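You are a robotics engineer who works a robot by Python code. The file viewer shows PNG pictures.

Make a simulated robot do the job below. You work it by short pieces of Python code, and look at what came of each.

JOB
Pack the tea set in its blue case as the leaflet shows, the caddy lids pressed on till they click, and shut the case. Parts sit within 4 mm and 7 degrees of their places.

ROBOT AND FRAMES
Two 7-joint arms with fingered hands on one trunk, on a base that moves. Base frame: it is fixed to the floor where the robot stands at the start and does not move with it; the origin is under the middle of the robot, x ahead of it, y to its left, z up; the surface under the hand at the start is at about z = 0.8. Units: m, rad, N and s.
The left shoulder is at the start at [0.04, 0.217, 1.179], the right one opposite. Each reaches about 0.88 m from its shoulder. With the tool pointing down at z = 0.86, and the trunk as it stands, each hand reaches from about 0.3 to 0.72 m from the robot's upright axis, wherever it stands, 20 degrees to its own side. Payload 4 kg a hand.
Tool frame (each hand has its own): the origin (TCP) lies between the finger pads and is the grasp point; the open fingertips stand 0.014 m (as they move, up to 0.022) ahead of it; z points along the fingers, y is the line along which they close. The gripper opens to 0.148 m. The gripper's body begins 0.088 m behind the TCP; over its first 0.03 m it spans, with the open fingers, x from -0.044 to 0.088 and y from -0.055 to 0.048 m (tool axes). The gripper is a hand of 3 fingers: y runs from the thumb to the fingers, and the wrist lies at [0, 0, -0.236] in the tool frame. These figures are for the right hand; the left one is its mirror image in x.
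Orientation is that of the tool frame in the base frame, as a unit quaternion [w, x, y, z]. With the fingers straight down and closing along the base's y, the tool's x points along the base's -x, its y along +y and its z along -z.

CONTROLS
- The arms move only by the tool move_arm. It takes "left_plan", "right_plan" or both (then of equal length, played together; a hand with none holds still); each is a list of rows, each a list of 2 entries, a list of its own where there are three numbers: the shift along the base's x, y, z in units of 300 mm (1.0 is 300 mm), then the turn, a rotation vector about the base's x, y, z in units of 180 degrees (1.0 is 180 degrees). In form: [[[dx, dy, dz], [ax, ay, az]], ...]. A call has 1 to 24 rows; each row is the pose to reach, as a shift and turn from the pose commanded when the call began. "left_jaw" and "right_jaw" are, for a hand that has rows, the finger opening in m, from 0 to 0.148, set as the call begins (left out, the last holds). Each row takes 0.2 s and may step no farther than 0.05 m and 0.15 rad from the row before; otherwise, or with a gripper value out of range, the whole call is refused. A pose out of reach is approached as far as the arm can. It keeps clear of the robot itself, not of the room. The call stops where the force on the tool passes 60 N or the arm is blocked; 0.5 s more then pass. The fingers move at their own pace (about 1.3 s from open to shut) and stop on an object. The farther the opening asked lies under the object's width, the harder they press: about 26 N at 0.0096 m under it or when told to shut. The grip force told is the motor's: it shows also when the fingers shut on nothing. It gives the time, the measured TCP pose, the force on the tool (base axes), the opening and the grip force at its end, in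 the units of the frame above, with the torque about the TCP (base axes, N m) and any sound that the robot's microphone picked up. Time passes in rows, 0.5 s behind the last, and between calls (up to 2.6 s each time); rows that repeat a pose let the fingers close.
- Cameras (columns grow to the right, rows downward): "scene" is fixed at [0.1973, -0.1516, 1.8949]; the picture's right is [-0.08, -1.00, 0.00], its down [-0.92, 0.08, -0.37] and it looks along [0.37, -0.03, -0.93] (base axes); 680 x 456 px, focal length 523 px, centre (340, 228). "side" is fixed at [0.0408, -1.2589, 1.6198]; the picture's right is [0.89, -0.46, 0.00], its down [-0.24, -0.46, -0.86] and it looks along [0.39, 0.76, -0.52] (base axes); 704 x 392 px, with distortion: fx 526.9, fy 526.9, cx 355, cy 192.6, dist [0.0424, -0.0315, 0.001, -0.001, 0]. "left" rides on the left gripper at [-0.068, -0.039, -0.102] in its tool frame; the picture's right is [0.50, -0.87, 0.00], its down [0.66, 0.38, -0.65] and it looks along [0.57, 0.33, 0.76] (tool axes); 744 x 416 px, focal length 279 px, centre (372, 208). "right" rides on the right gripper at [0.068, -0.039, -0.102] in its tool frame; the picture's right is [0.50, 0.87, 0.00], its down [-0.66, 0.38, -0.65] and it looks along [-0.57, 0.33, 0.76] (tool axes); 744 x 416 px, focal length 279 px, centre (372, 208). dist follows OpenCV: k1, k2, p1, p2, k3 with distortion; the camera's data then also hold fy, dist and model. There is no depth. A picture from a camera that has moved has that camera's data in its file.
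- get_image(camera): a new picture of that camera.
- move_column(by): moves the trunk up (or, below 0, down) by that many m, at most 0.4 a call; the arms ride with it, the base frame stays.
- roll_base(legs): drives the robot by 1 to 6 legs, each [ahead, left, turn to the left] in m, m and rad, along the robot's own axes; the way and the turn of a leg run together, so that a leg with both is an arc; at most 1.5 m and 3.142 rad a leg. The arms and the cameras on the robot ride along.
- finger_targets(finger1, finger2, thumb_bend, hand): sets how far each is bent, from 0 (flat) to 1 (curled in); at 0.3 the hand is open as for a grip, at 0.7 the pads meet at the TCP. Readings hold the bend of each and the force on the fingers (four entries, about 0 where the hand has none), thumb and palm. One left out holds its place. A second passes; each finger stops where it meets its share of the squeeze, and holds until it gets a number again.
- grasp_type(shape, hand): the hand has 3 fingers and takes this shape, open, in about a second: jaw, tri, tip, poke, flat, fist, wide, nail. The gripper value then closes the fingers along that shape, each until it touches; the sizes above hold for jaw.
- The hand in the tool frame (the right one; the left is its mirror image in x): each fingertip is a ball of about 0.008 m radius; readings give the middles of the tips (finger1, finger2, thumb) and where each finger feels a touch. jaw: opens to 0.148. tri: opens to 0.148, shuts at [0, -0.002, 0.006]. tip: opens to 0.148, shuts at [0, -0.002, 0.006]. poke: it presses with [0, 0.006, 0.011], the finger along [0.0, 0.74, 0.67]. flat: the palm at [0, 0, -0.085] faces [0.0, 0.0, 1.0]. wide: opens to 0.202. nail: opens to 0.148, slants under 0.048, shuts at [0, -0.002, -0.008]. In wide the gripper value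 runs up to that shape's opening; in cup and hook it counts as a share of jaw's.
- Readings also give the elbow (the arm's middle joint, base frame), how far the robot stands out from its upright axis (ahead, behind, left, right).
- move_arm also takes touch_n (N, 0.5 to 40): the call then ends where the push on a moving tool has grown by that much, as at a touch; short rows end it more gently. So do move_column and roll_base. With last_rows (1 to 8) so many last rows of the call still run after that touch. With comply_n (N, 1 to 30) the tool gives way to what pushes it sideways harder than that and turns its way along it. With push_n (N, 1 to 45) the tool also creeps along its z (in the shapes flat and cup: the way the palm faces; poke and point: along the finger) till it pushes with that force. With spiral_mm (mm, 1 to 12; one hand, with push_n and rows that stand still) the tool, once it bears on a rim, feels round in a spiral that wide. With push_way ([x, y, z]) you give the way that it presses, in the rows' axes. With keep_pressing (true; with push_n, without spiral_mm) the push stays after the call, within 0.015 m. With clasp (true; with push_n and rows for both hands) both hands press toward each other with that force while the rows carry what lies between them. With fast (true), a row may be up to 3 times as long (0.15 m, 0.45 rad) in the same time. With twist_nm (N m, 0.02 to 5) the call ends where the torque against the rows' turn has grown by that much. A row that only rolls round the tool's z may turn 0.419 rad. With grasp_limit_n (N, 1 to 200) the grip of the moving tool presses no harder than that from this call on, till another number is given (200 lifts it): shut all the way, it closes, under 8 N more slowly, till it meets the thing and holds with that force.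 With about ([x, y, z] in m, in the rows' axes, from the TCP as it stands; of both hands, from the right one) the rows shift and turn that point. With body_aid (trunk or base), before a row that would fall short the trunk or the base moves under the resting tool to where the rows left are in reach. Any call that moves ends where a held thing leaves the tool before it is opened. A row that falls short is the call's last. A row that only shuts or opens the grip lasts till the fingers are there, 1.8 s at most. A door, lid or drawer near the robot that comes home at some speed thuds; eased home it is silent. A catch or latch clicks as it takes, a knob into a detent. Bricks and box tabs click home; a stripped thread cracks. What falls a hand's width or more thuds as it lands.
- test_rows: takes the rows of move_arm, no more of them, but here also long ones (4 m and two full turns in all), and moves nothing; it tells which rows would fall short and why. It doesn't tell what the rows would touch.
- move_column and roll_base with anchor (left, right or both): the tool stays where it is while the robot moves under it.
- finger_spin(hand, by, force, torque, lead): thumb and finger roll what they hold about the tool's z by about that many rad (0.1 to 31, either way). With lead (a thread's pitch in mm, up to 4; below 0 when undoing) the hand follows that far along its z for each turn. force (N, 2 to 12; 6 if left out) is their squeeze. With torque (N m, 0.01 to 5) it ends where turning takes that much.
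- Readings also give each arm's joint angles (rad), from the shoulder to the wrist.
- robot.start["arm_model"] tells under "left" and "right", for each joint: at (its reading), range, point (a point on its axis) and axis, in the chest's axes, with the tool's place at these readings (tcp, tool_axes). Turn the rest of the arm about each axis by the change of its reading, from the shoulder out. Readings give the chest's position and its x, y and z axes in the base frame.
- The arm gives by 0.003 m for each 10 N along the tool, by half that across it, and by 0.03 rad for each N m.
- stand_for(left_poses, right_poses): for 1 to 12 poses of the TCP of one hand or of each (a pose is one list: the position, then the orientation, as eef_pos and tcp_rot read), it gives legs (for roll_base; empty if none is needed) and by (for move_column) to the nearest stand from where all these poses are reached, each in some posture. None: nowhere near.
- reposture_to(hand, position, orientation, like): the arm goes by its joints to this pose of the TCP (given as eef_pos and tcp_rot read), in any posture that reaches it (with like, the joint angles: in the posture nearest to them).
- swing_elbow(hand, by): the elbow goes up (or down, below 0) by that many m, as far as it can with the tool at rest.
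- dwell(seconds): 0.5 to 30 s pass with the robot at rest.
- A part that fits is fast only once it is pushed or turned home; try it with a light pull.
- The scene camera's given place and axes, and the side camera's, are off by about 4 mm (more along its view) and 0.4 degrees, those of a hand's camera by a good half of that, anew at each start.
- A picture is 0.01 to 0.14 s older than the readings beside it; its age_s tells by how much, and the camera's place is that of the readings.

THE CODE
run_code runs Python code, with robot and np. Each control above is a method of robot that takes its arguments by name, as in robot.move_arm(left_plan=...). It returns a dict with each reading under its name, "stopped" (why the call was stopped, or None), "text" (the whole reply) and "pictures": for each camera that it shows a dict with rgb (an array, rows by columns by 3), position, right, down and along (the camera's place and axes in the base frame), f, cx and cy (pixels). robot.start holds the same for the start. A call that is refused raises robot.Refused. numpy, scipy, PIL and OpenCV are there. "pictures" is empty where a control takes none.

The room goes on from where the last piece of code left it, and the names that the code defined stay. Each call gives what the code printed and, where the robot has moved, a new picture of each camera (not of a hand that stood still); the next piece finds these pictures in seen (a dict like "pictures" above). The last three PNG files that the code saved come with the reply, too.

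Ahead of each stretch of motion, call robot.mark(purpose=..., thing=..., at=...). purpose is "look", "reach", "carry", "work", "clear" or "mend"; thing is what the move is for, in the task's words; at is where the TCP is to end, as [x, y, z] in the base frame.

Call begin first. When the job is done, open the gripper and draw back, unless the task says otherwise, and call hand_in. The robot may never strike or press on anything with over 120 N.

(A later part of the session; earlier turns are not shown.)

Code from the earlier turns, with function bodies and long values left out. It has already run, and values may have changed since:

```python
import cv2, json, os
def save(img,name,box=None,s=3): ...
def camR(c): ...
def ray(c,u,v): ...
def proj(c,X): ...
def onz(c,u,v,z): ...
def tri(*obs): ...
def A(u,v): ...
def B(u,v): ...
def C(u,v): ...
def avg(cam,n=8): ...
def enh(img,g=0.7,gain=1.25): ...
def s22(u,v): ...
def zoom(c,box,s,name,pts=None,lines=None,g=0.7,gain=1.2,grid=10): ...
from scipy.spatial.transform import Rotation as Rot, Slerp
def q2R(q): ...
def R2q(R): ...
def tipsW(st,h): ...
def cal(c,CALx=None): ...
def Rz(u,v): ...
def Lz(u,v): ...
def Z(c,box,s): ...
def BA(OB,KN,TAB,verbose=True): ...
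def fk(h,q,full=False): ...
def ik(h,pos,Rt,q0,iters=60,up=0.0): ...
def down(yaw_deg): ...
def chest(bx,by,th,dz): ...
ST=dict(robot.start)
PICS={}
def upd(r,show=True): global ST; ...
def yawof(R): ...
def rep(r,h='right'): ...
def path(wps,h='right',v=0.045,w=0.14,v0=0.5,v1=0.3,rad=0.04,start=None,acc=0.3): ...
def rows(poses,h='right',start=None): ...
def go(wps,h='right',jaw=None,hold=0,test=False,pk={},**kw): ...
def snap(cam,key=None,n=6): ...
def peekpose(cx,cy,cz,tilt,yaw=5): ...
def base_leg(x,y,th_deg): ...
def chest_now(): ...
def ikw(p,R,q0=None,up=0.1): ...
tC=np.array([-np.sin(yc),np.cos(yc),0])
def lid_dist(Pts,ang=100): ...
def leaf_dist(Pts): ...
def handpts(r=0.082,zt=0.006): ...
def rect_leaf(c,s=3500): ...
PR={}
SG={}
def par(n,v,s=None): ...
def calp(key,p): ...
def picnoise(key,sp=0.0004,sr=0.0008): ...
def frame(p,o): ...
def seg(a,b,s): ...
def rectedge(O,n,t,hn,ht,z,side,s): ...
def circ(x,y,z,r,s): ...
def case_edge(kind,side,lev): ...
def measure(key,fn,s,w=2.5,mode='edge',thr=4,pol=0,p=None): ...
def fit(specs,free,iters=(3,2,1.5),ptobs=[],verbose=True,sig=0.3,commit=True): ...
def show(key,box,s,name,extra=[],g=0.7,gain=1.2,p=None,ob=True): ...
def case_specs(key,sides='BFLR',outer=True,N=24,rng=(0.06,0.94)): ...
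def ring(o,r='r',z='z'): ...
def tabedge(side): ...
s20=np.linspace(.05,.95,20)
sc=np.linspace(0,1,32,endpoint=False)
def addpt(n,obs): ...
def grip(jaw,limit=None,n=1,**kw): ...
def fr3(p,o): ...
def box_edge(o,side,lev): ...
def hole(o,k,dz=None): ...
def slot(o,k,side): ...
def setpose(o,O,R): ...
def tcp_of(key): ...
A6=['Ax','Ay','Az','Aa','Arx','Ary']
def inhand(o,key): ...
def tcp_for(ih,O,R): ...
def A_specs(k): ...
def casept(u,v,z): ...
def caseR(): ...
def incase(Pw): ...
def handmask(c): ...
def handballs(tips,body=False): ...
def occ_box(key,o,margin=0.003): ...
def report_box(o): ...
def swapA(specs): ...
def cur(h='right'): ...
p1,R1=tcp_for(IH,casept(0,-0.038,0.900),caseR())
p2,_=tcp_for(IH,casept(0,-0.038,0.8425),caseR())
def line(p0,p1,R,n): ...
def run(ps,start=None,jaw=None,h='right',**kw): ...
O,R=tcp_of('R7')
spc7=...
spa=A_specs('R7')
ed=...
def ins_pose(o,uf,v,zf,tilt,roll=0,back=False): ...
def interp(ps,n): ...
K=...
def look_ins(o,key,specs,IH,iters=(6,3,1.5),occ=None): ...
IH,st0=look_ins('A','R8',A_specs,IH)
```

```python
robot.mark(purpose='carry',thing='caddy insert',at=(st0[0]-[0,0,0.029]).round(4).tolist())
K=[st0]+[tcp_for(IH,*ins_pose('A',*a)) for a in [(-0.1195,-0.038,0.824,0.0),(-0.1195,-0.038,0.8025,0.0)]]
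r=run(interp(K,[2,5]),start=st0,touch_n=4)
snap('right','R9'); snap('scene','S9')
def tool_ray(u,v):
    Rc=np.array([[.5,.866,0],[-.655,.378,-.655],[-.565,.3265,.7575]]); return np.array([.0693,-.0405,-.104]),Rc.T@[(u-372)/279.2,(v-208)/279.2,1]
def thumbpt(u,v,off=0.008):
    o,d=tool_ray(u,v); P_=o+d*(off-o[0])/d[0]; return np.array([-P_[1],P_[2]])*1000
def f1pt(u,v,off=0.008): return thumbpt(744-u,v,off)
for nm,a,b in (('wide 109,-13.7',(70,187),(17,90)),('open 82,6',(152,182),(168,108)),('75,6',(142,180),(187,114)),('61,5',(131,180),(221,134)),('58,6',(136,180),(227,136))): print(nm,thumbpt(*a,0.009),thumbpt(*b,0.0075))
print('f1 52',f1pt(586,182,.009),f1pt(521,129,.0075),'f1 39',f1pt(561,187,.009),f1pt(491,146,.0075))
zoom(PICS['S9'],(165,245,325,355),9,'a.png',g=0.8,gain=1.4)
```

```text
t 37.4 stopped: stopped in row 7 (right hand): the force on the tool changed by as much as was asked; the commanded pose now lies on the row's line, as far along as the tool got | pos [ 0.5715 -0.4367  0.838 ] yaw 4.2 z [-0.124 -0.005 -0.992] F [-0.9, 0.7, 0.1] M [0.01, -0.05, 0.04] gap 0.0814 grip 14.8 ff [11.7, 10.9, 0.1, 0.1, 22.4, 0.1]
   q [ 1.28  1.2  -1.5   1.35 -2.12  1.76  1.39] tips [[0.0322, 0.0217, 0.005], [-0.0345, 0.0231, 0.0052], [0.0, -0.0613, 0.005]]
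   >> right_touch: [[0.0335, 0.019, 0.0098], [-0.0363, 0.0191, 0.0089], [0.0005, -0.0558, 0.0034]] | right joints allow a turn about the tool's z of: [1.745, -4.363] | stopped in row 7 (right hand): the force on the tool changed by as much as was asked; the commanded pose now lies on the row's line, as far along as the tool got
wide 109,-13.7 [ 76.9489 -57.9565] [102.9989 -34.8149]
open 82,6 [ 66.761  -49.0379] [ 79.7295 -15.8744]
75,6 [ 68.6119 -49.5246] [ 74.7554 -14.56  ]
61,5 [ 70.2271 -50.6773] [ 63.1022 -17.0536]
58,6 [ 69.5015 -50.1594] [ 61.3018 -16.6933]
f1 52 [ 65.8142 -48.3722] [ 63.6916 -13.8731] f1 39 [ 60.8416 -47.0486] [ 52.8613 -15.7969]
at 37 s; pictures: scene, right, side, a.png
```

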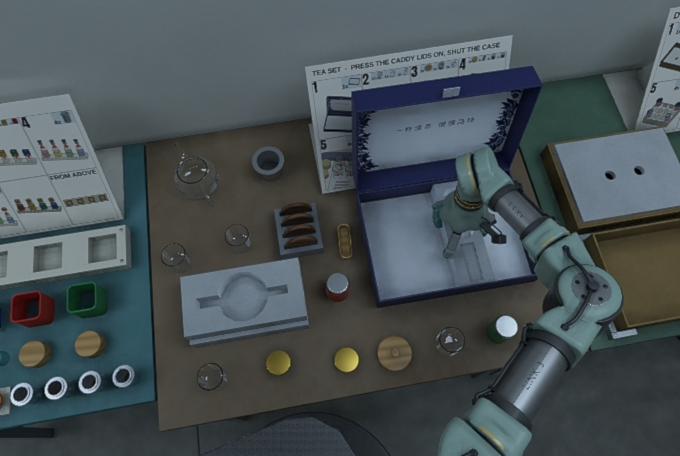

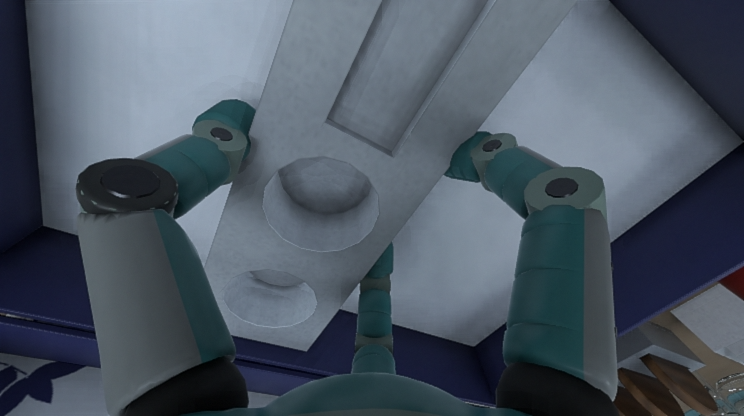

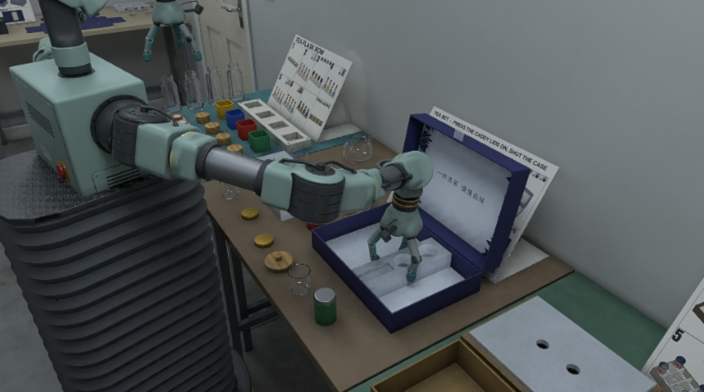

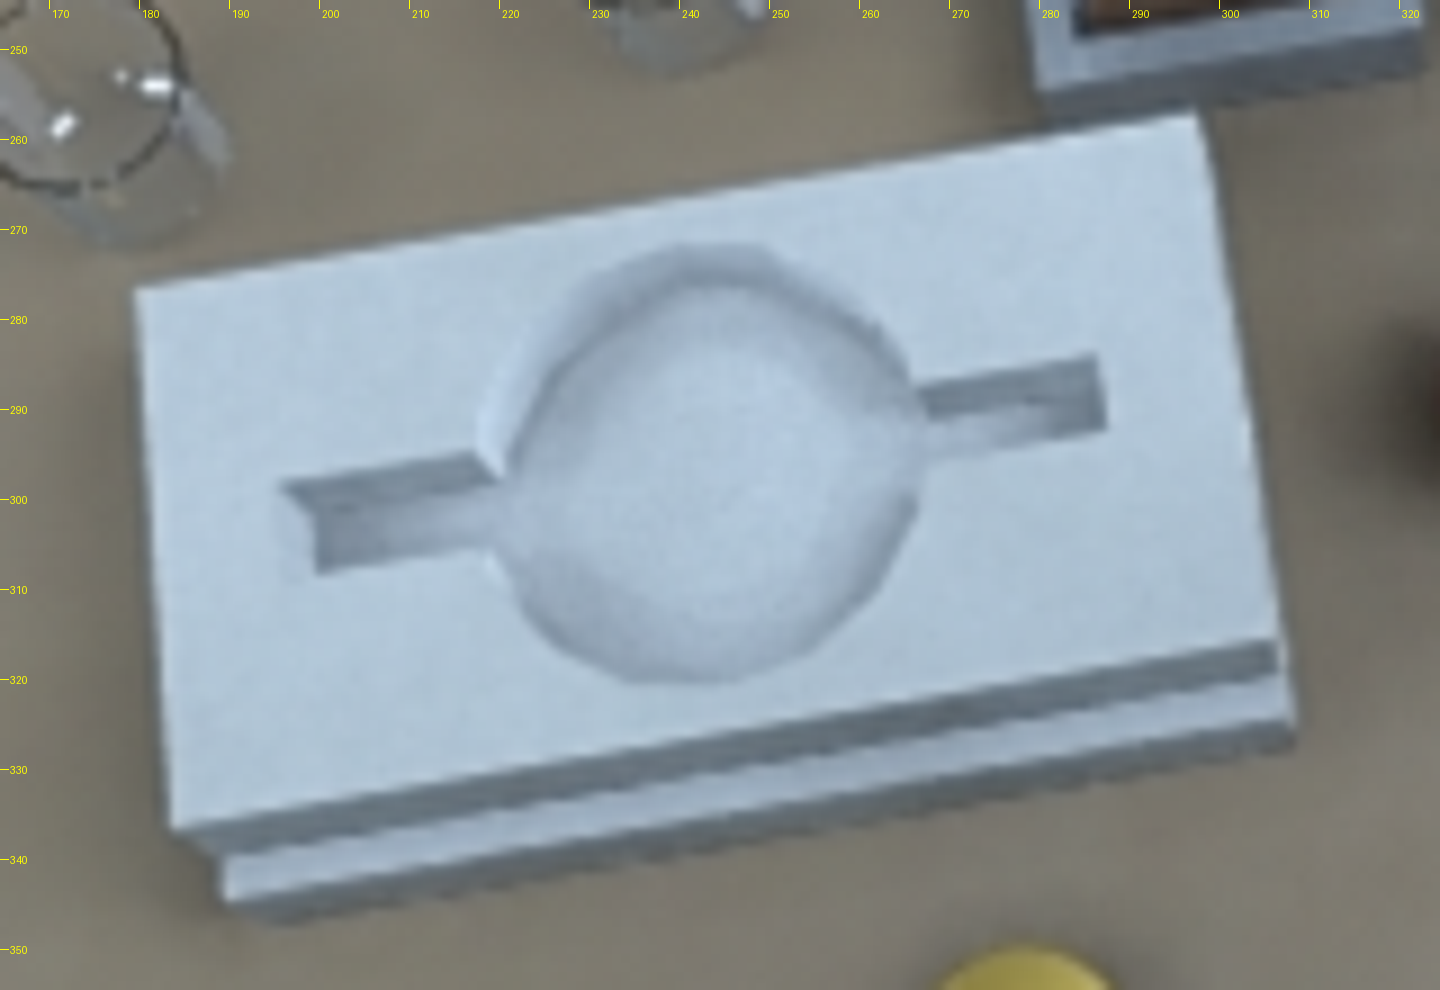

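```python
par('Bz',0.8803); par('Brx',0,0.001); par('Bry',0,0.001); PR['BW']=PR['AW']; PR['CW']=PR['AW']
for k,v in dict(h3u=0,h3v=0,h3r=0.05,s2u=0.07,s2v=0,s2W=0.046,s2L=0.022,s3u=-0.07,s3v=0,s3W=0.04,s3L=0.016).items(): par(k,v)
sc2=np.r_[np.linspace(.06,.44,20),np.linspace(.56,.94,20)]
def B_specs(k,sides='BFLR'): return [(k,'B'+sd,box_edge('B',sd,'top'),np.linspace(.03,.97,30),dict(thr=2.5)) for sd in sides]+[(k,'h3',hole('B','h3'),sc2,dict(thr=2.5,sig=.6))]+[(k,'s2'+sd,slot('B','s2',sd),np.linspace(.15,.9,10),dict(thr=2.5,sig=.6)) for sd in 'BLR']+[(k,'s3'+sd,slot('B','s3',sd),np.linspace(.1,.85,10),dict(thr=2.5,sig=.6)) for sd in 'FLR']
p=fit(B_specs('S9'),['Bx','By','Ba','BL','h3u','h3v','h3r','s2u','s2L','s3u','s3L'],iters=(3,2,1.5),verbose=2); show('S9',(165,245,325,355),9,'a.png',g=0.8,gain=1.4)
O,R=fr3(PR,'B'); RB=down(np.degrees(PR['Ba']))
rB=(PR['BL']+0.016)/1.5; gB=O+RB.apply([0,rB/4,0]); gB[2]=0.880-0.016+0.002; print(rB,gB)
def release_path(wps,wait=2,**pk):
    p0,R0_=cur(); return [(p0+[0,0,0.0003*(i+1)],R0_) for i in range(wait)]+path(wps,**pk)
p0,R0_=cur()
ps=release_path([(p0+[-0.005,0,0.11],down(10),0.05),(gB+[0,-0.03,0.09],RB,0.04),(gB+[0,0,0.05],RB)],wait=3); print(len(ps))
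print(robot.test_rows(right_plan=rows(ps))['text'])
robot.mark(purpose='reach',thing='teapot insert',at=gB.round(4).tolist())
r=run(ps,jaw=0.202)
snap('right','R10'); snap('scene','S10'); snap('side','D10')
```

```text
Bx=0.4684(0.1), By=0.0136(0.3), Ba=1.6557(1.9), BL=0.1216(0.3), h3u=0.0013(0.9), h3v=0.0002(0.6), h3r=0.0497(0.5), s2u=0.0633(0.6), s2L=0.0218(0.6), s3u=-0.0687(0.5), s3L=0.0180(0.6)
S9 BB n30 0.79/0.10; S9 BF n30 -0.19/0.08; S9 BL n30 -0.05/0.04; S9 BR n30 -0.05/0.05; S9 h3 n33 -0.03/0.13; S9 s2B n9 -0.08/0.10; S9 s2L n10 0.08/0.08; S9 s2R n10 0.07/0.03; S9 s3F n10 -0.00/0.07; S9 s3L n10 0.08/0.10; S9 s3R n10 0.08/0.05
0.0917149970513514 [0.4455 0.0117 0.866 ]
19
every row is in reach
right fingertips at the last pose, as now bent (base frame): [[0.427, -0.023, 0.91], [0.42, 0.043, 0.91], [0.507, 0.016, 0.91]]
t 43.9 stopped: None | pos [0.4448 0.0119 0.9141] yaw 94.8 z [-0.001  0.001 -1.   ] F [0.3, -1.1, 0.6] M [-0.04, -0.01, 0.0] gap 0.2019 grip 0.1 ff [0.0, 0.1, 0.0, 0.0, 0.0, 0.0]
   q [ 1.49  0.42 -1.56  1.88 -2.26  1.91  1.06] tips [[0.0961, 0.0546, -0.0121], [-0.0947, 0.0549, -0.012], [0.0002, -0.1087, -0.0148]]
   >> right joints allow a turn about the tool's z of: [2.269, -4.189]
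at 44 s; pictures: scene, right, side, a.png
```

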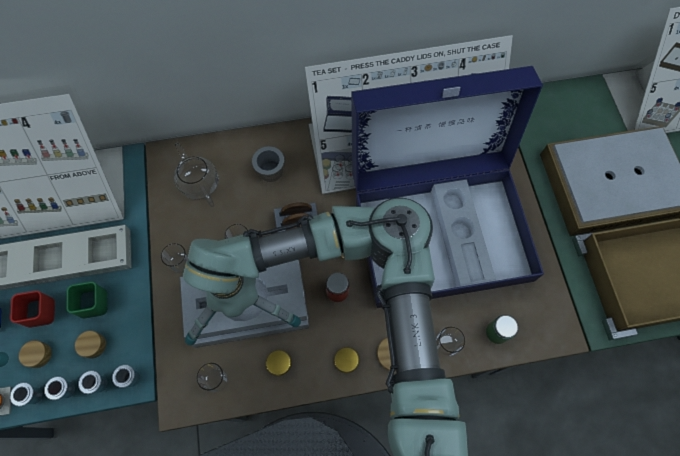

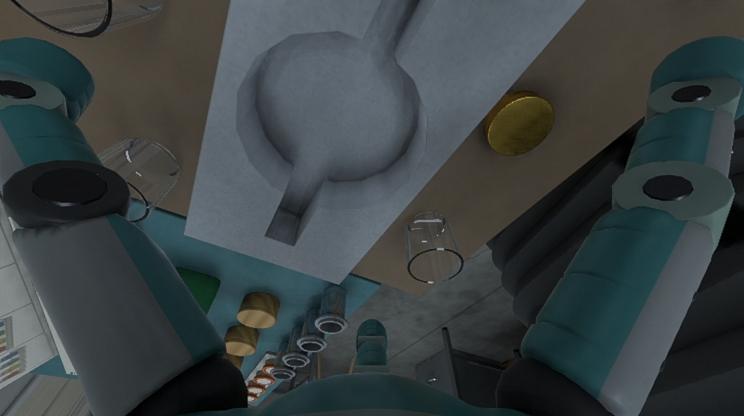

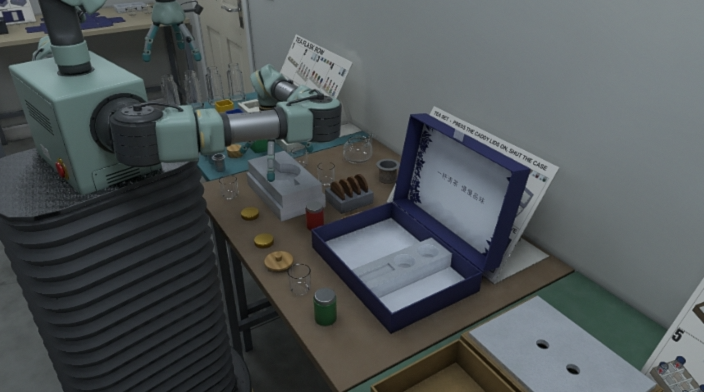

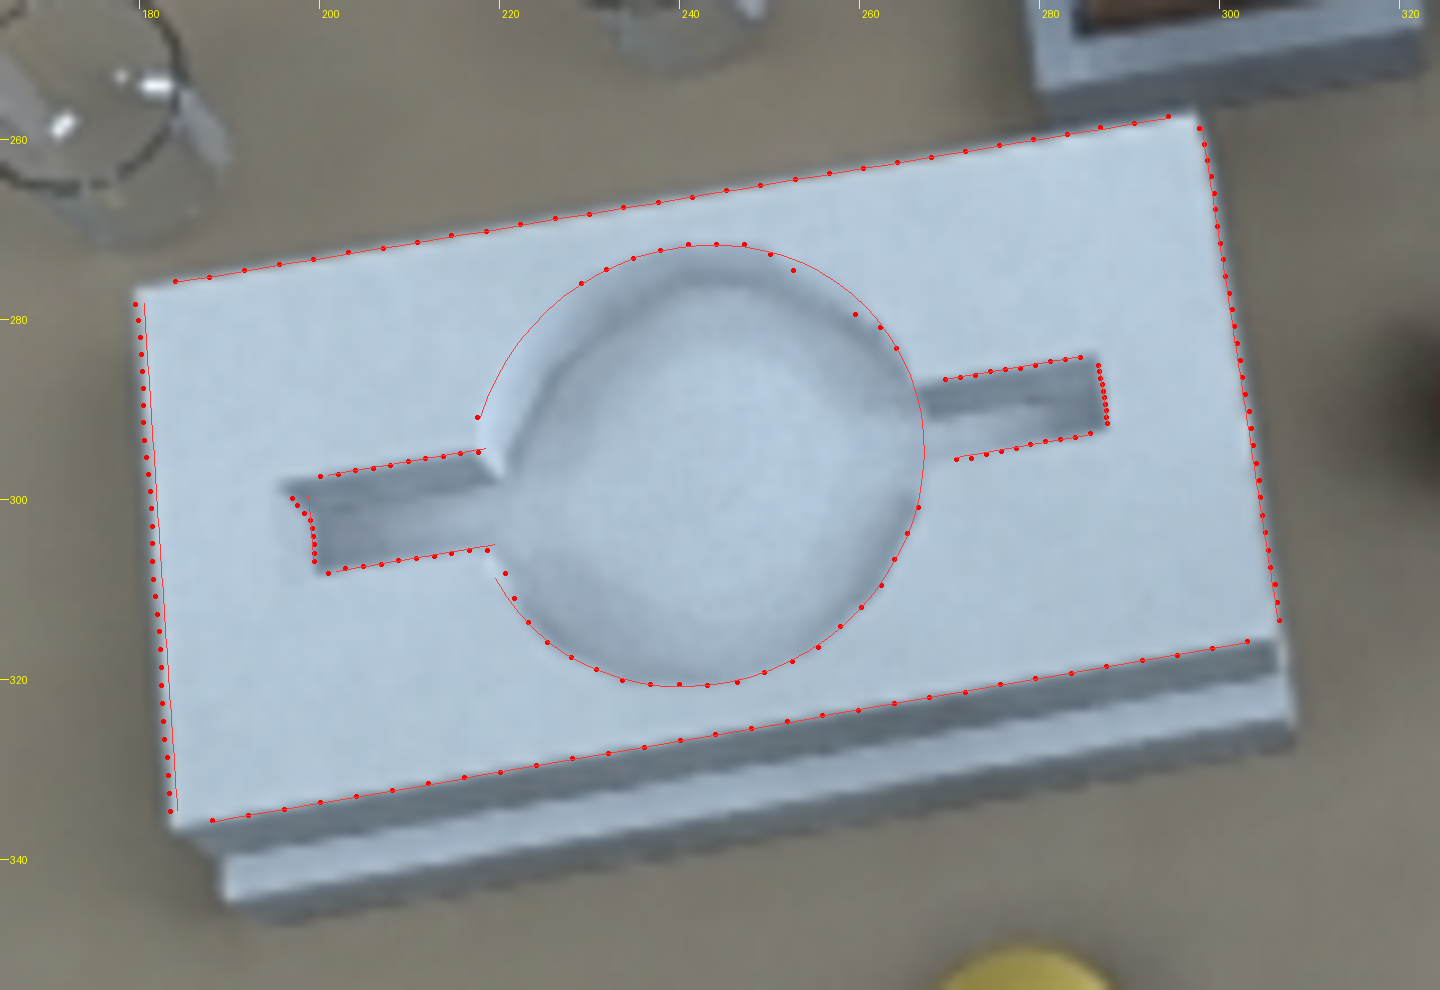

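```python
picnoise('R10'); PR['s2u']=0.07; PR['h3u']=0; PR['h3v']=0; PR['By']=0.015
sp=B_specs('R10','BLR')+B_specs('S9','BLR')
sp=[s for s in sp if not(s[0]=='S9' and s[1]=='s2B')]
p=fit(sp,['Bx','By','Ba','BL','h3r','h3u','s2u','s2L','s3u','s3L']+['R10_%d'%i for i in range(6)],iters=(4,2,1.5),verbose=3); show('R10',(0,0,744,416),2,'a.png',g=.55)
O,R=fr3(PR,'B'); RB=down(np.degrees(PR['Ba'])); gB=O+RB.apply([0,rB/4,0]); gB[2]=0.864; print(gB)
r=go([(gB,RB)],pk=dict(v=0.025))
r=grip(0.0,15,n=4)
snap('right','R11')
```

```text
Bx=0.4681(0.1), By=0.0154(0.2), Ba=1.6546(0.9), BL=0.1213(0.2), h3r=0.0498(0.2), h3u=-0.0002(0.3), s2u=0.0691(0.3), s2L=0.0221(0.2), s3u=-0.0704(0.5), s3L=0.0187(0.2), R10_0=-0.0004(0.2), R10_1=-0.0011(0.2), R10_2=-0.0001(0.3), R10_3=0.0008(0.7), R10_4=0.0001(0.7), R10_5=0.0002(0.7)
R10 BB n24 0.05/0.05; R10 BL n28 -0.05/0.04; R10 BR n13 0.00/0.07; R10 h3 n36 -0.03/0.47; R10 s2B n10 -0.02/0.01; R10 s2L n10 -0.01/0.06; R10 s2R n10 0.02/0.07; R10 s3L n6 0.26/0.09; R10 s3R n3 0.27/0.00; S9 BB n30 -0.13/0.10; S9 BL n30 -0.04/0.04; S9 BR n30 -0.15/0.05; S9 h3 n33 0.00/0.12; S9 s2L n10 0.01/0.09; S9 s2R n10 0.07/0.06; S9 s3F n10 -0.01/0.07; S9 s3L n10 -0.18/0.10; S9 s3R n10 0.16/0.05
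[0.4453 0.0134 0.864 ]
t 45.3 stopped: None | pos [0.4474 0.0125 0.8648] yaw 94.8 z [-0.001  0.001 -1.   ] F [-0.6, 0.1, 0.0] M [-0.01, 0.02, 0.03] gap 0.2019 grip 0.0 ff [0.1, 0.1, 0.0, 0.0, 0.0, 0.0]
   q [ 1.4   0.41 -1.6   1.84 -2.33  1.83  1.07] tips [[0.0961, 0.0546, -0.0121], [-0.0947, 0.0549, -0.012], [0.0002, -0.1087, -0.0148]]
   >> right joints allow a turn about the tool's z of: [2.269, -4.363]
t 47.9 stopped: None | pos [0.4474 0.0123 0.8651] yaw 94.8 z [-0.001  0.001 -1.   ] F [-0.5, 0.2, 0.6] M [-0.04, 0.04, -0.01] gap 0.1576 grip 0.1 ff [2.6, 0.7, 0.0, 0.1, 2.5, 0.0]
   q [ 1.4   0.41 -1.6   1.84 -2.33  1.83  1.07] tips [[0.0703, 0.0422, 0.0038], [-0.0743, 0.0444, 0.0039], [0.0004, -0.0959, -0.0029]]
   >> left_mean force: [-0.07, 0.13, 0.08] | right_mean force: [-0.24, 0.03, 0.78] | right_touch: [[0.069, 0.0339, -0.0145], [-0.0709, 0.0338, -0.0148], [0.0003, -0.0864, -0.0152]] | right joints allow a turn about the tool's z of: [2.269, -4.363]
at 48 s; pictures: scene, right, side, a.png
```

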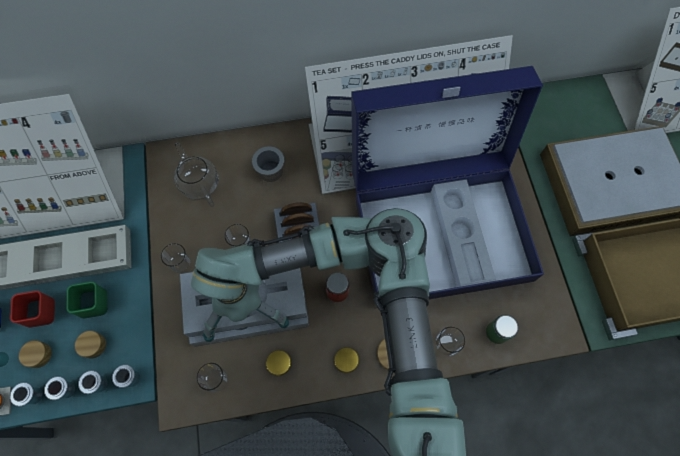

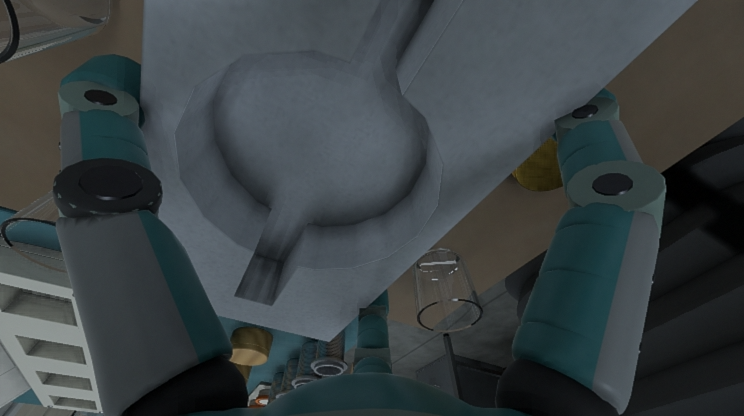

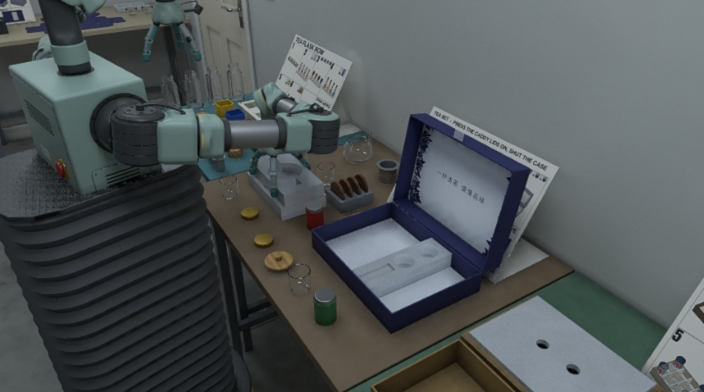

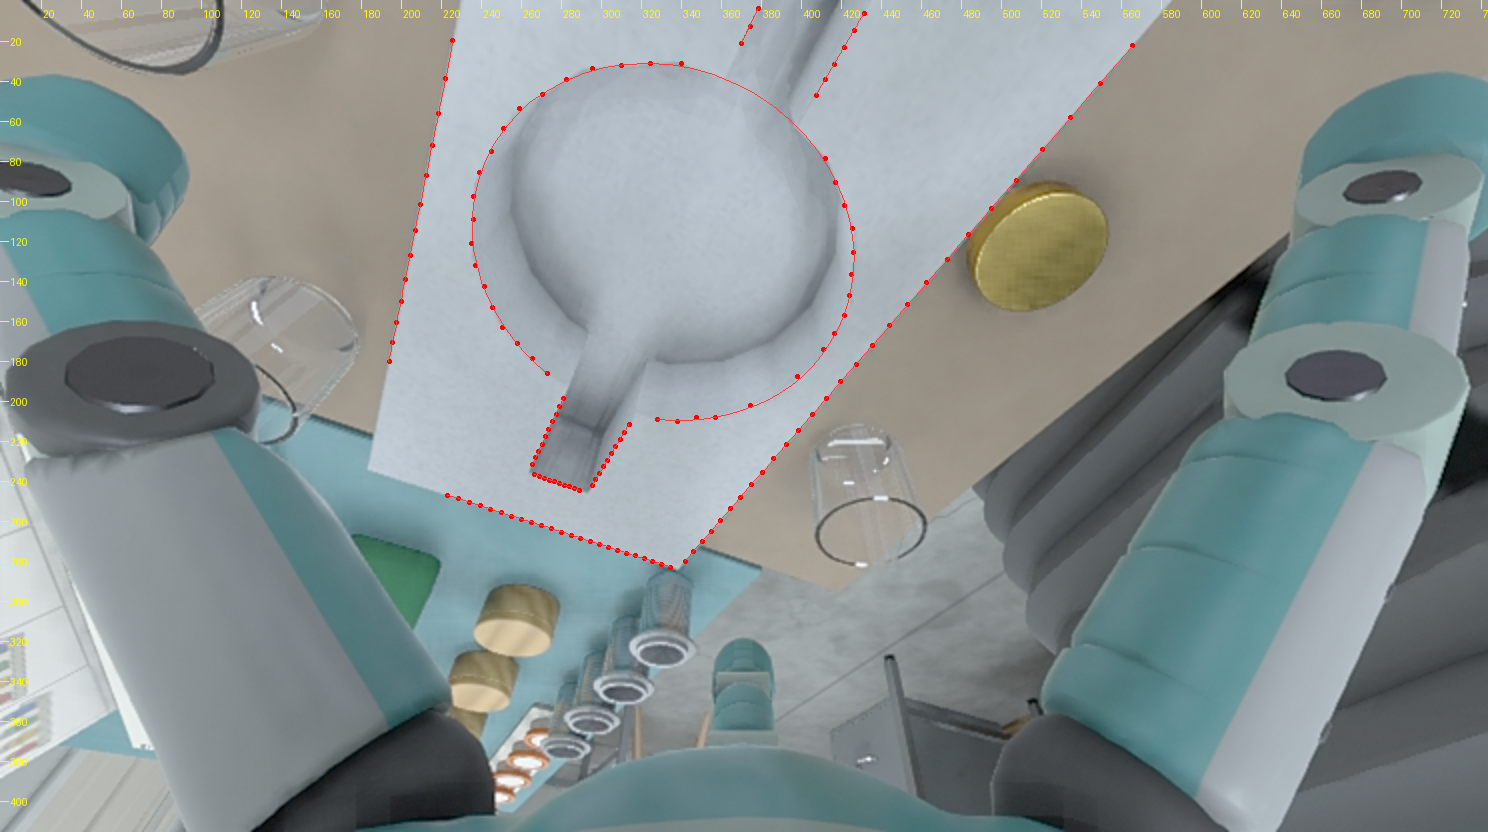

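```python
r=upd(robot.dwell(seconds=0.5)); print(ST['right_bend'])
snap('right','R11'); picnoise('R11'); SG['Brx']=SG['Bry']=(0,0.05)
B6=['B'+x for x in('x','y','z','a','rx','ry')]
p=fit(B_specs('R11','BLR'),B6,iters=(9,5,3,1.5),verbose=2); show('R11',(0,0,744,416),2,'a.png',g=.55)
IH=inhand('B','R11'); print(IH[0],IH[1].as_rotvec())
```

```text
t 48.4 stopped: None | pos [0.4473 0.0125 0.8648] yaw 94.8 z [-0.003 -0.    -1.   ] F [-0.7, 0.2, 1.0] M [-0.04, 0.02, -0.02] gap 0.1548 grip 0.1 ff [3.8, 0.0, 0.1, 0.0, 3.5, 0.1]
   q [ 1.4   0.41 -1.6   1.84 -2.33  1.83  1.07] tips [[0.0653, 0.0398, 0.0042], [-0.0757, 0.0448, 0.0024], [0.0, -0.0967, -0.0029]]
   >> left_mean force: [-0.09, -0.25, 0.03] | right_mean force: [0.04, 0.14, 0.91] | right_touch: [[0.0649, 0.0343, 0.0021], -, [-0.0003, -0.0878, -0.0151]]
[0.33, 0.25, 0.13]
Bx=0.4659(0.1), By=0.0149(0.2), Bz=0.8795(0.3), Ba=1.6602(1.5), Brx=0.0189(1.4), Bry=-0.0128(4.7)
R11 BB n14 -0.11/0.19; R11 BL n2 0.01/0.03; R11 h3 n2 0.17/0.31; R11 s2B n6 0.30/0.02; R11 s2R n9 0.05/0.70; R11 s3R n3 0.15/0.37
[ 0.0011 -0.0176 -0.0157] [0.0081 3.1231 0.0208]
at 48 s; pictures: scene, side, a.png
```

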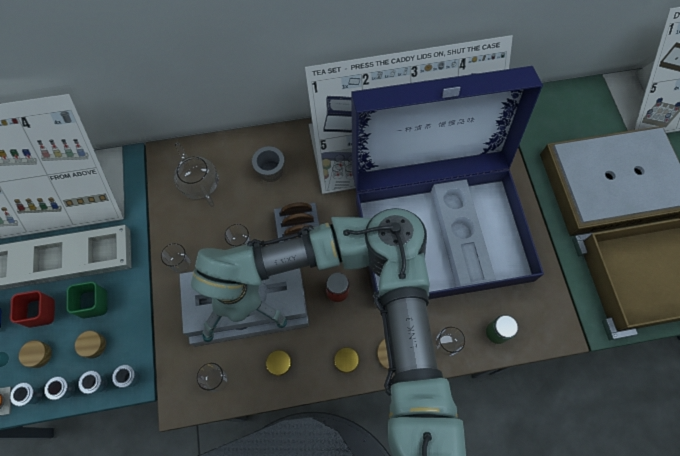

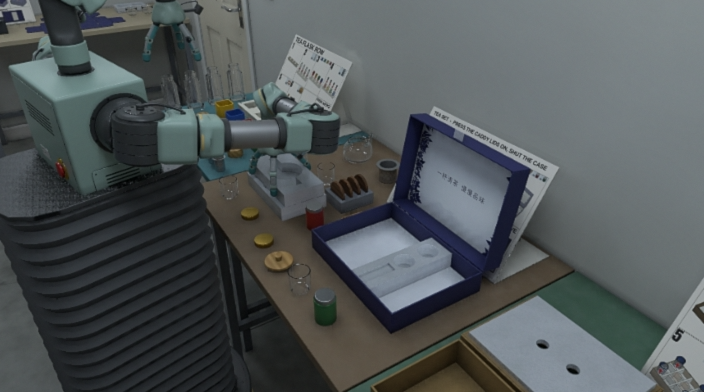

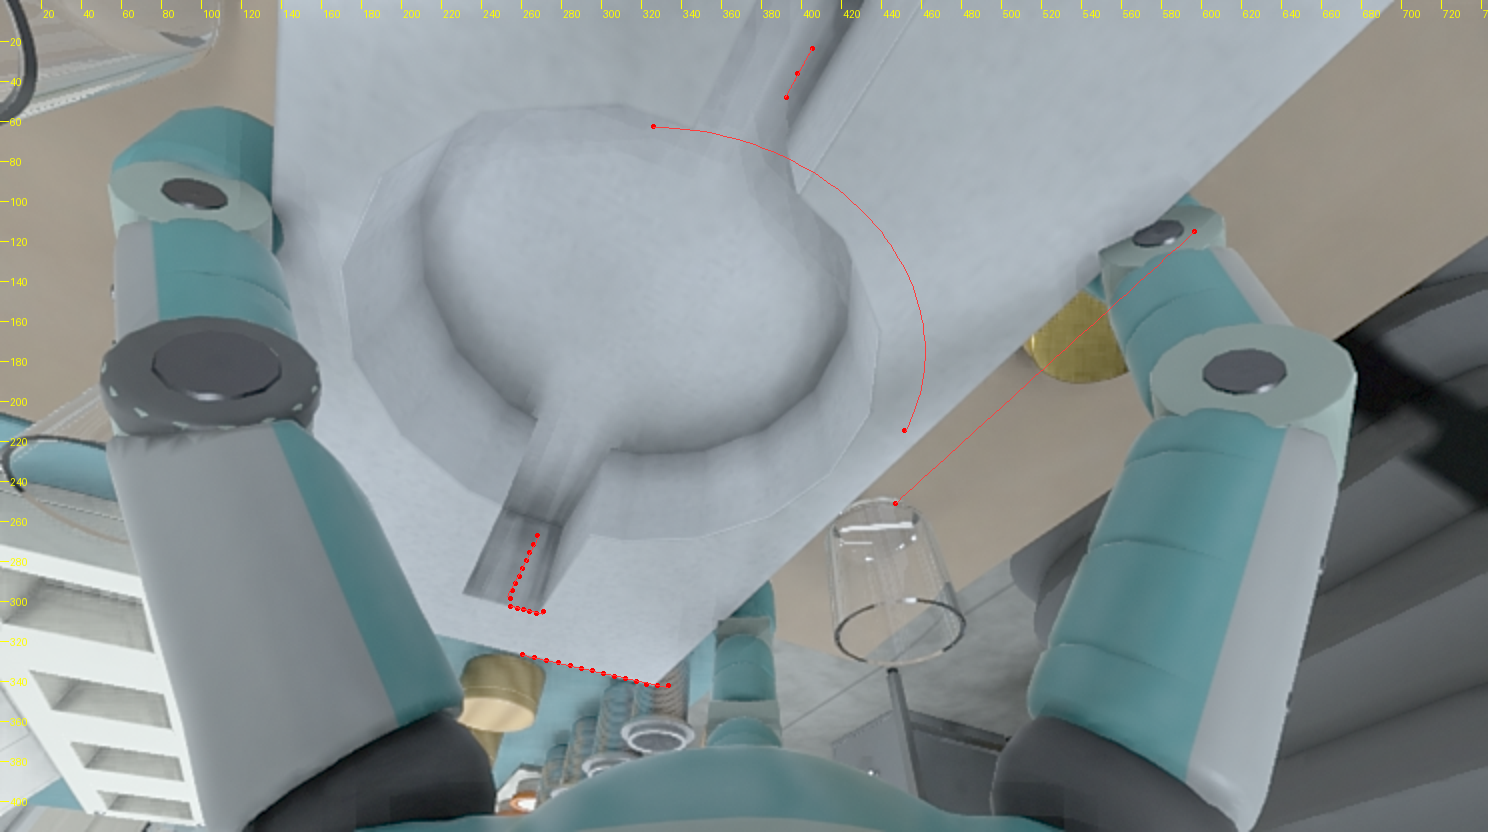

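```python
r=upd(robot.finger_targets(finger1=0.45,finger2=0.45,thumb_bend=0.3,hand='right')); print(ST['right_bend'])
```

```text
t 49.4 stopped: None | pos [0.4475 0.0133 0.8668] yaw 94.8 z [-0.     0.006 -1.   ] F [-0.3, -1.1, 3.4] M [0.02, -0.04, -0.07] gap 0.1359 grip 10.5 ff [6.0, 4.3, 0.0, 0.0, 10.4, 0.0]
   q [ 1.4   0.41 -1.6   1.84 -2.33  1.83  1.07] tips [[0.0629, 0.04, 0.0037], [-0.0667, 0.0414, 0.0058], [0.0, -0.0968, -0.0015]]
   >> left_mean force: [-0.03, 0.21, 0.17] | right_mean force: [0.23, 0.08, 1.97] | right_touch: [[0.0632, 0.0339, 0.0018], [-0.0668, 0.0326, -0.0139], [0.0004, -0.0872, -0.0141]]
[0.34, 0.32, 0.21]
at 49 s; pictures: scene, right, side
```

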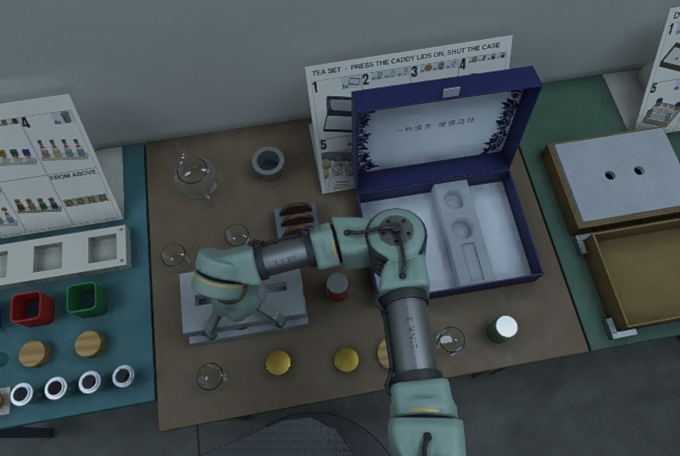

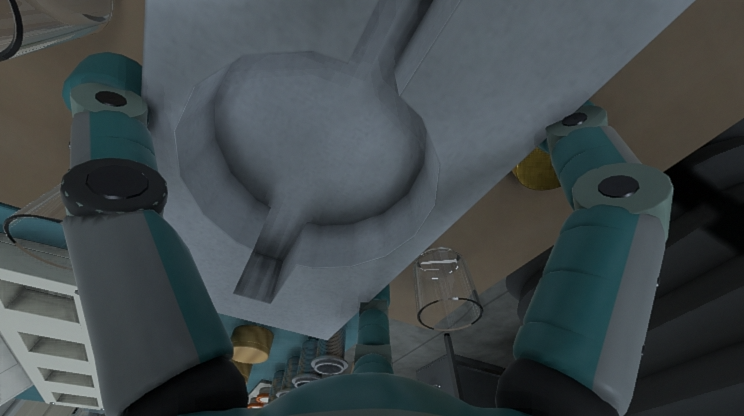

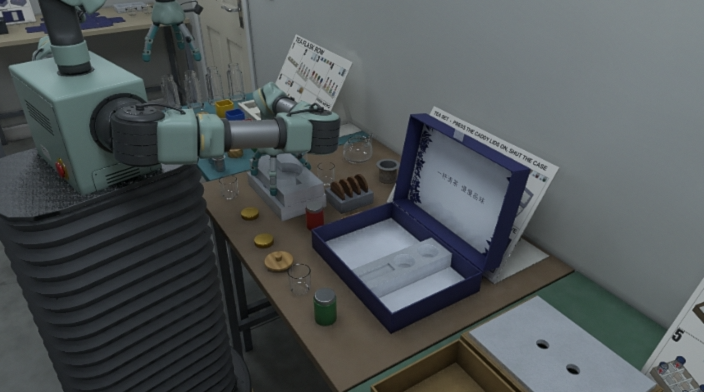

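```python
robot.mark(purpose='carry',thing='teapot insert',at=casept(0,0.105,0.83).round(4).tolist())
p0,R0_=cur(); r=go([(p0+[0,0,0.035],R0_)],pk=dict(v=0.02,v0=0.3))
snap('right','R12'); picnoise('R12'); snap('scene','S12'); snap('side','D12')
O,R=tcp_of('R12'); setpose('B',O+R.apply([0.001,-0.0265,-0.014]),Rot.from_euler('z',PR['Ba']))
p=fit(B_specs('R12','BLR'),B6,iters=(9,5,3,1.5),verbose=2); show('R12',(0,0,744,416),2,'a.png',g=.55)
IH=inhand('B','R12'); print(IH[0],IH[1].as_rotvec())
```

```text
t 50.7 stopped: None | pos [0.4476 0.0109 0.8994] yaw 94.9 z [-0.001  0.001 -1.   ] F [-0.4, 0.3, -0.4] M [0.0, 0.02, 0.01] gap 0.1358 grip 10.4 ff [6.2, 4.1, 0.1, 0.0, 10.0, 0.0]
   q [ 1.47  0.42 -1.58  1.87 -2.28  1.88  1.06] tips [[0.0629, 0.04, 0.0037], [-0.0675, 0.0389, 0.0063], [0.0, -0.0968, -0.0015]]
   >> right_touch: [[0.0625, 0.0344, 0.0009], [-0.0658, 0.032, -0.0128], [-0.0001, -0.0878, -0.0127]] | right joints allow a turn about the tool's z of: [2.269, -4.189]
Bx=0.4736(0.1), By=0.0155(0.2), Bz=0.9123(0.1), Ba=1.6519(0.8), Brx=-0.0075(0.9), Bry=0.0085(1.7)
R12 BB n12 0.05/0.05; R12 BL n22 -0.10/0.09; R12 BR n2 0.02/0.06; R12 h3 n25 0.10/0.47; R12 s2B n7 0.02/0.02; R12 s2L n10 0.13/0.13; R12 s2R n7 0.09/0.06; R12 s3L n6 -0.16/0.04
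[-0.0014 -0.0278 -0.0143] [ 0.0072 -3.1335  0.0124]
at 51 s; pictures: scene, right, side, a.png
```

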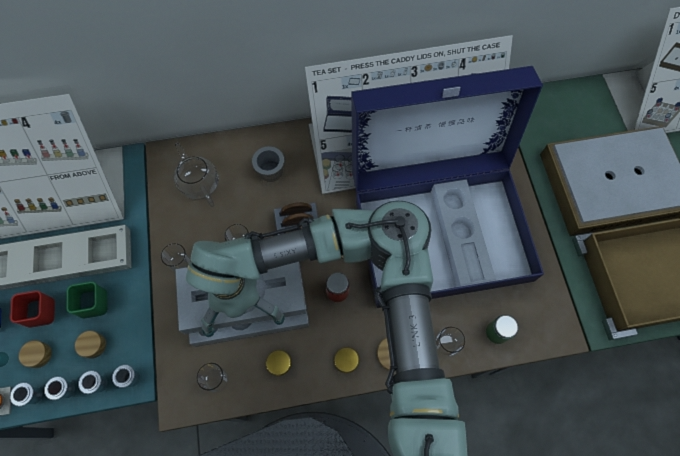

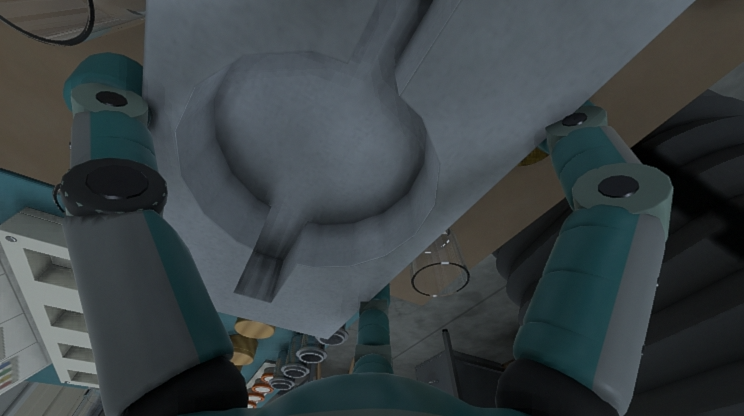

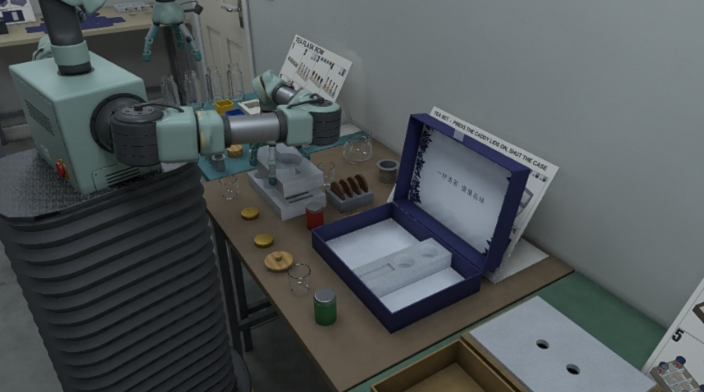

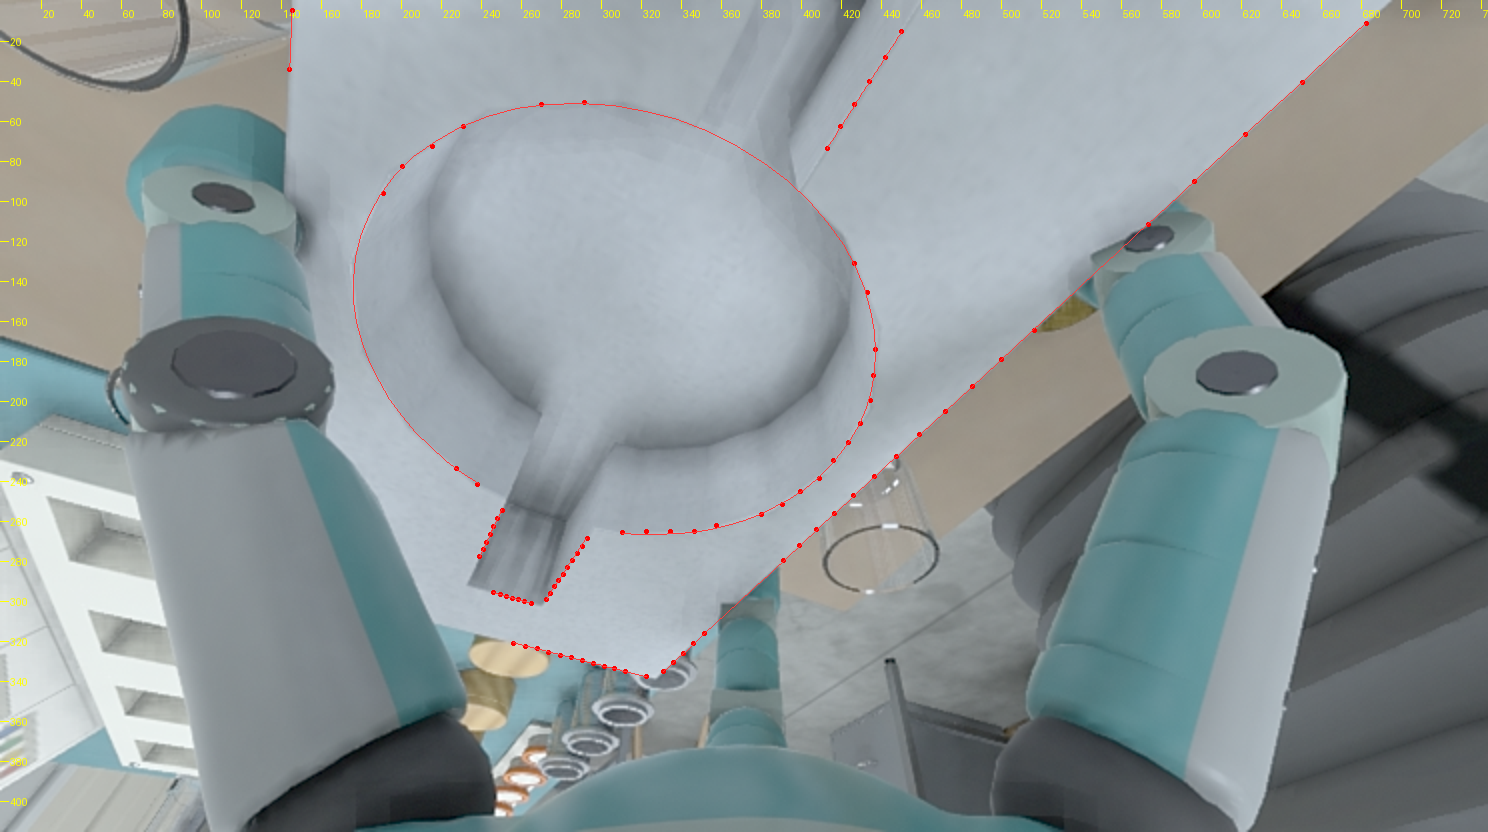

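```python
setpose('A',casept(0,-0.038,0.845),caseR()); SG['Arx']=SG['Ary']=(0,0.002)
def insfix(keys,o='A'):
    sp=[]
    for k in keys:
        sp+=[(k,o+sd,box_edge(o,sd,'top'),np.linspace(.1,.9,24),dict(thr=2.5)) for sd in ('LR' if k[0]=='S' else 'LR')]
    return sp
sp=insfix(['S10','D10'])+[('S10',h,hole('A',h),sc,dict(thr=2.5,sig=.5)) for h in('h1','h2')]
p=fit(sp,['Ax','Ay','Aa'],iters=(3,1.5),verbose=2); report_box('A')
vB=0.082
ph,Rh=tcp_for(IH,*ins_pose('B',-0.115,vB,0.866,3.5)); p0,R0_=cur()
wp=[(p0+[0,0,0.045],R0_,0.03),(ph+[-0.025,0.0,0.035],Rh,0.03),(ph,Rh)]
r=go(wp,pk=dict(v=0.04,w=0.13,v0=0.3))
IH,st0=look_ins('B','R13',lambda k:B_specs(k,'BLR'),IH)
```

```text
Ax=0.5784(0.5), Ay=-0.4570(0.2), Aa=0.0828(2.8)
S10 AL n24 0.10/0.03; S10 AR n22 -0.10/0.06; D10 AL n22 -0.00/0.05; D10 AR n13 -0.26/0.08; S10 h1 n24 0.32/0.35; S10 h2 n26 0.14/0.32
BL [118.7  -1.1 805. ] BR [118.9 -76.1 805. ] FL [-119.5   -1.7  805. ] FR [-119.3  -76.7  805. ] | half case 119.98584821301374 170.18914030613374 yaw err 0.1485777948420662
t 55.1 stopped: None | pos [ 0.5673 -0.3085  0.8981] yaw 5.0 z [ 0.068 -0.007 -0.998] F [0.0, -0.5, -0.2] M [0.01, -0.01, 0.01] gap 0.1358 grip 9.8 ff [5.9, 3.9, 0.0, 0.0, 9.7, 0.0]
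   q [ 1.29  1.14 -1.34  1.79 -2.34  1.86  1.82] tips [[0.0629, 0.04, 0.0037], [-0.0675, 0.0389, 0.0063], [0.0, -0.0968, -0.0015]]
   >> right_touch: [[0.0628, 0.0341, 0.0019], [-0.0659, 0.0339, -0.0131], [-0.0001, -0.0874, -0.0134]] | right joints allow a turn about the tool's z of: [1.571, -5.061]
R13c_0=-0.0001(0.4), R13c_1=0.0002(0.3), R13c_2=-0.0000(0.4), R13c_3=-0.0001(0.8), R13c_4=-0.0001(0.8), R13c_5=-0.0002(0.7)
R13c ciB n2 -0.63/0.63
Bx=0.5694(0.2), By=-0.3352(0.1), Bz=0.9122(0.2), Ba=0.0822(1.0), Brx=0.0060(3.1), Bry=-0.0603(1.2)
R13 BB n13 0.07/0.07; R13 BL n21 -0.08/0.14; R13 h3 n26 -0.32/0.70; R13 s2B n7 -0.15/0.07; R13 s2L n9 0.08/0.53; R13 s2R n7 0.09/0.03; R13 s3L n6 -0.13/0.06
BL [121.7 144.2 879.6] BR [121.9  22.8 879.5] FL [-116.1  143.7  865.2] FR [-115.9   22.4  865. ] | half case 119.98584821301374 170.18914030613374 yaw err 0.11517499389346082
at 55 s; pictures: scene, right, side, a.png, b.png
```

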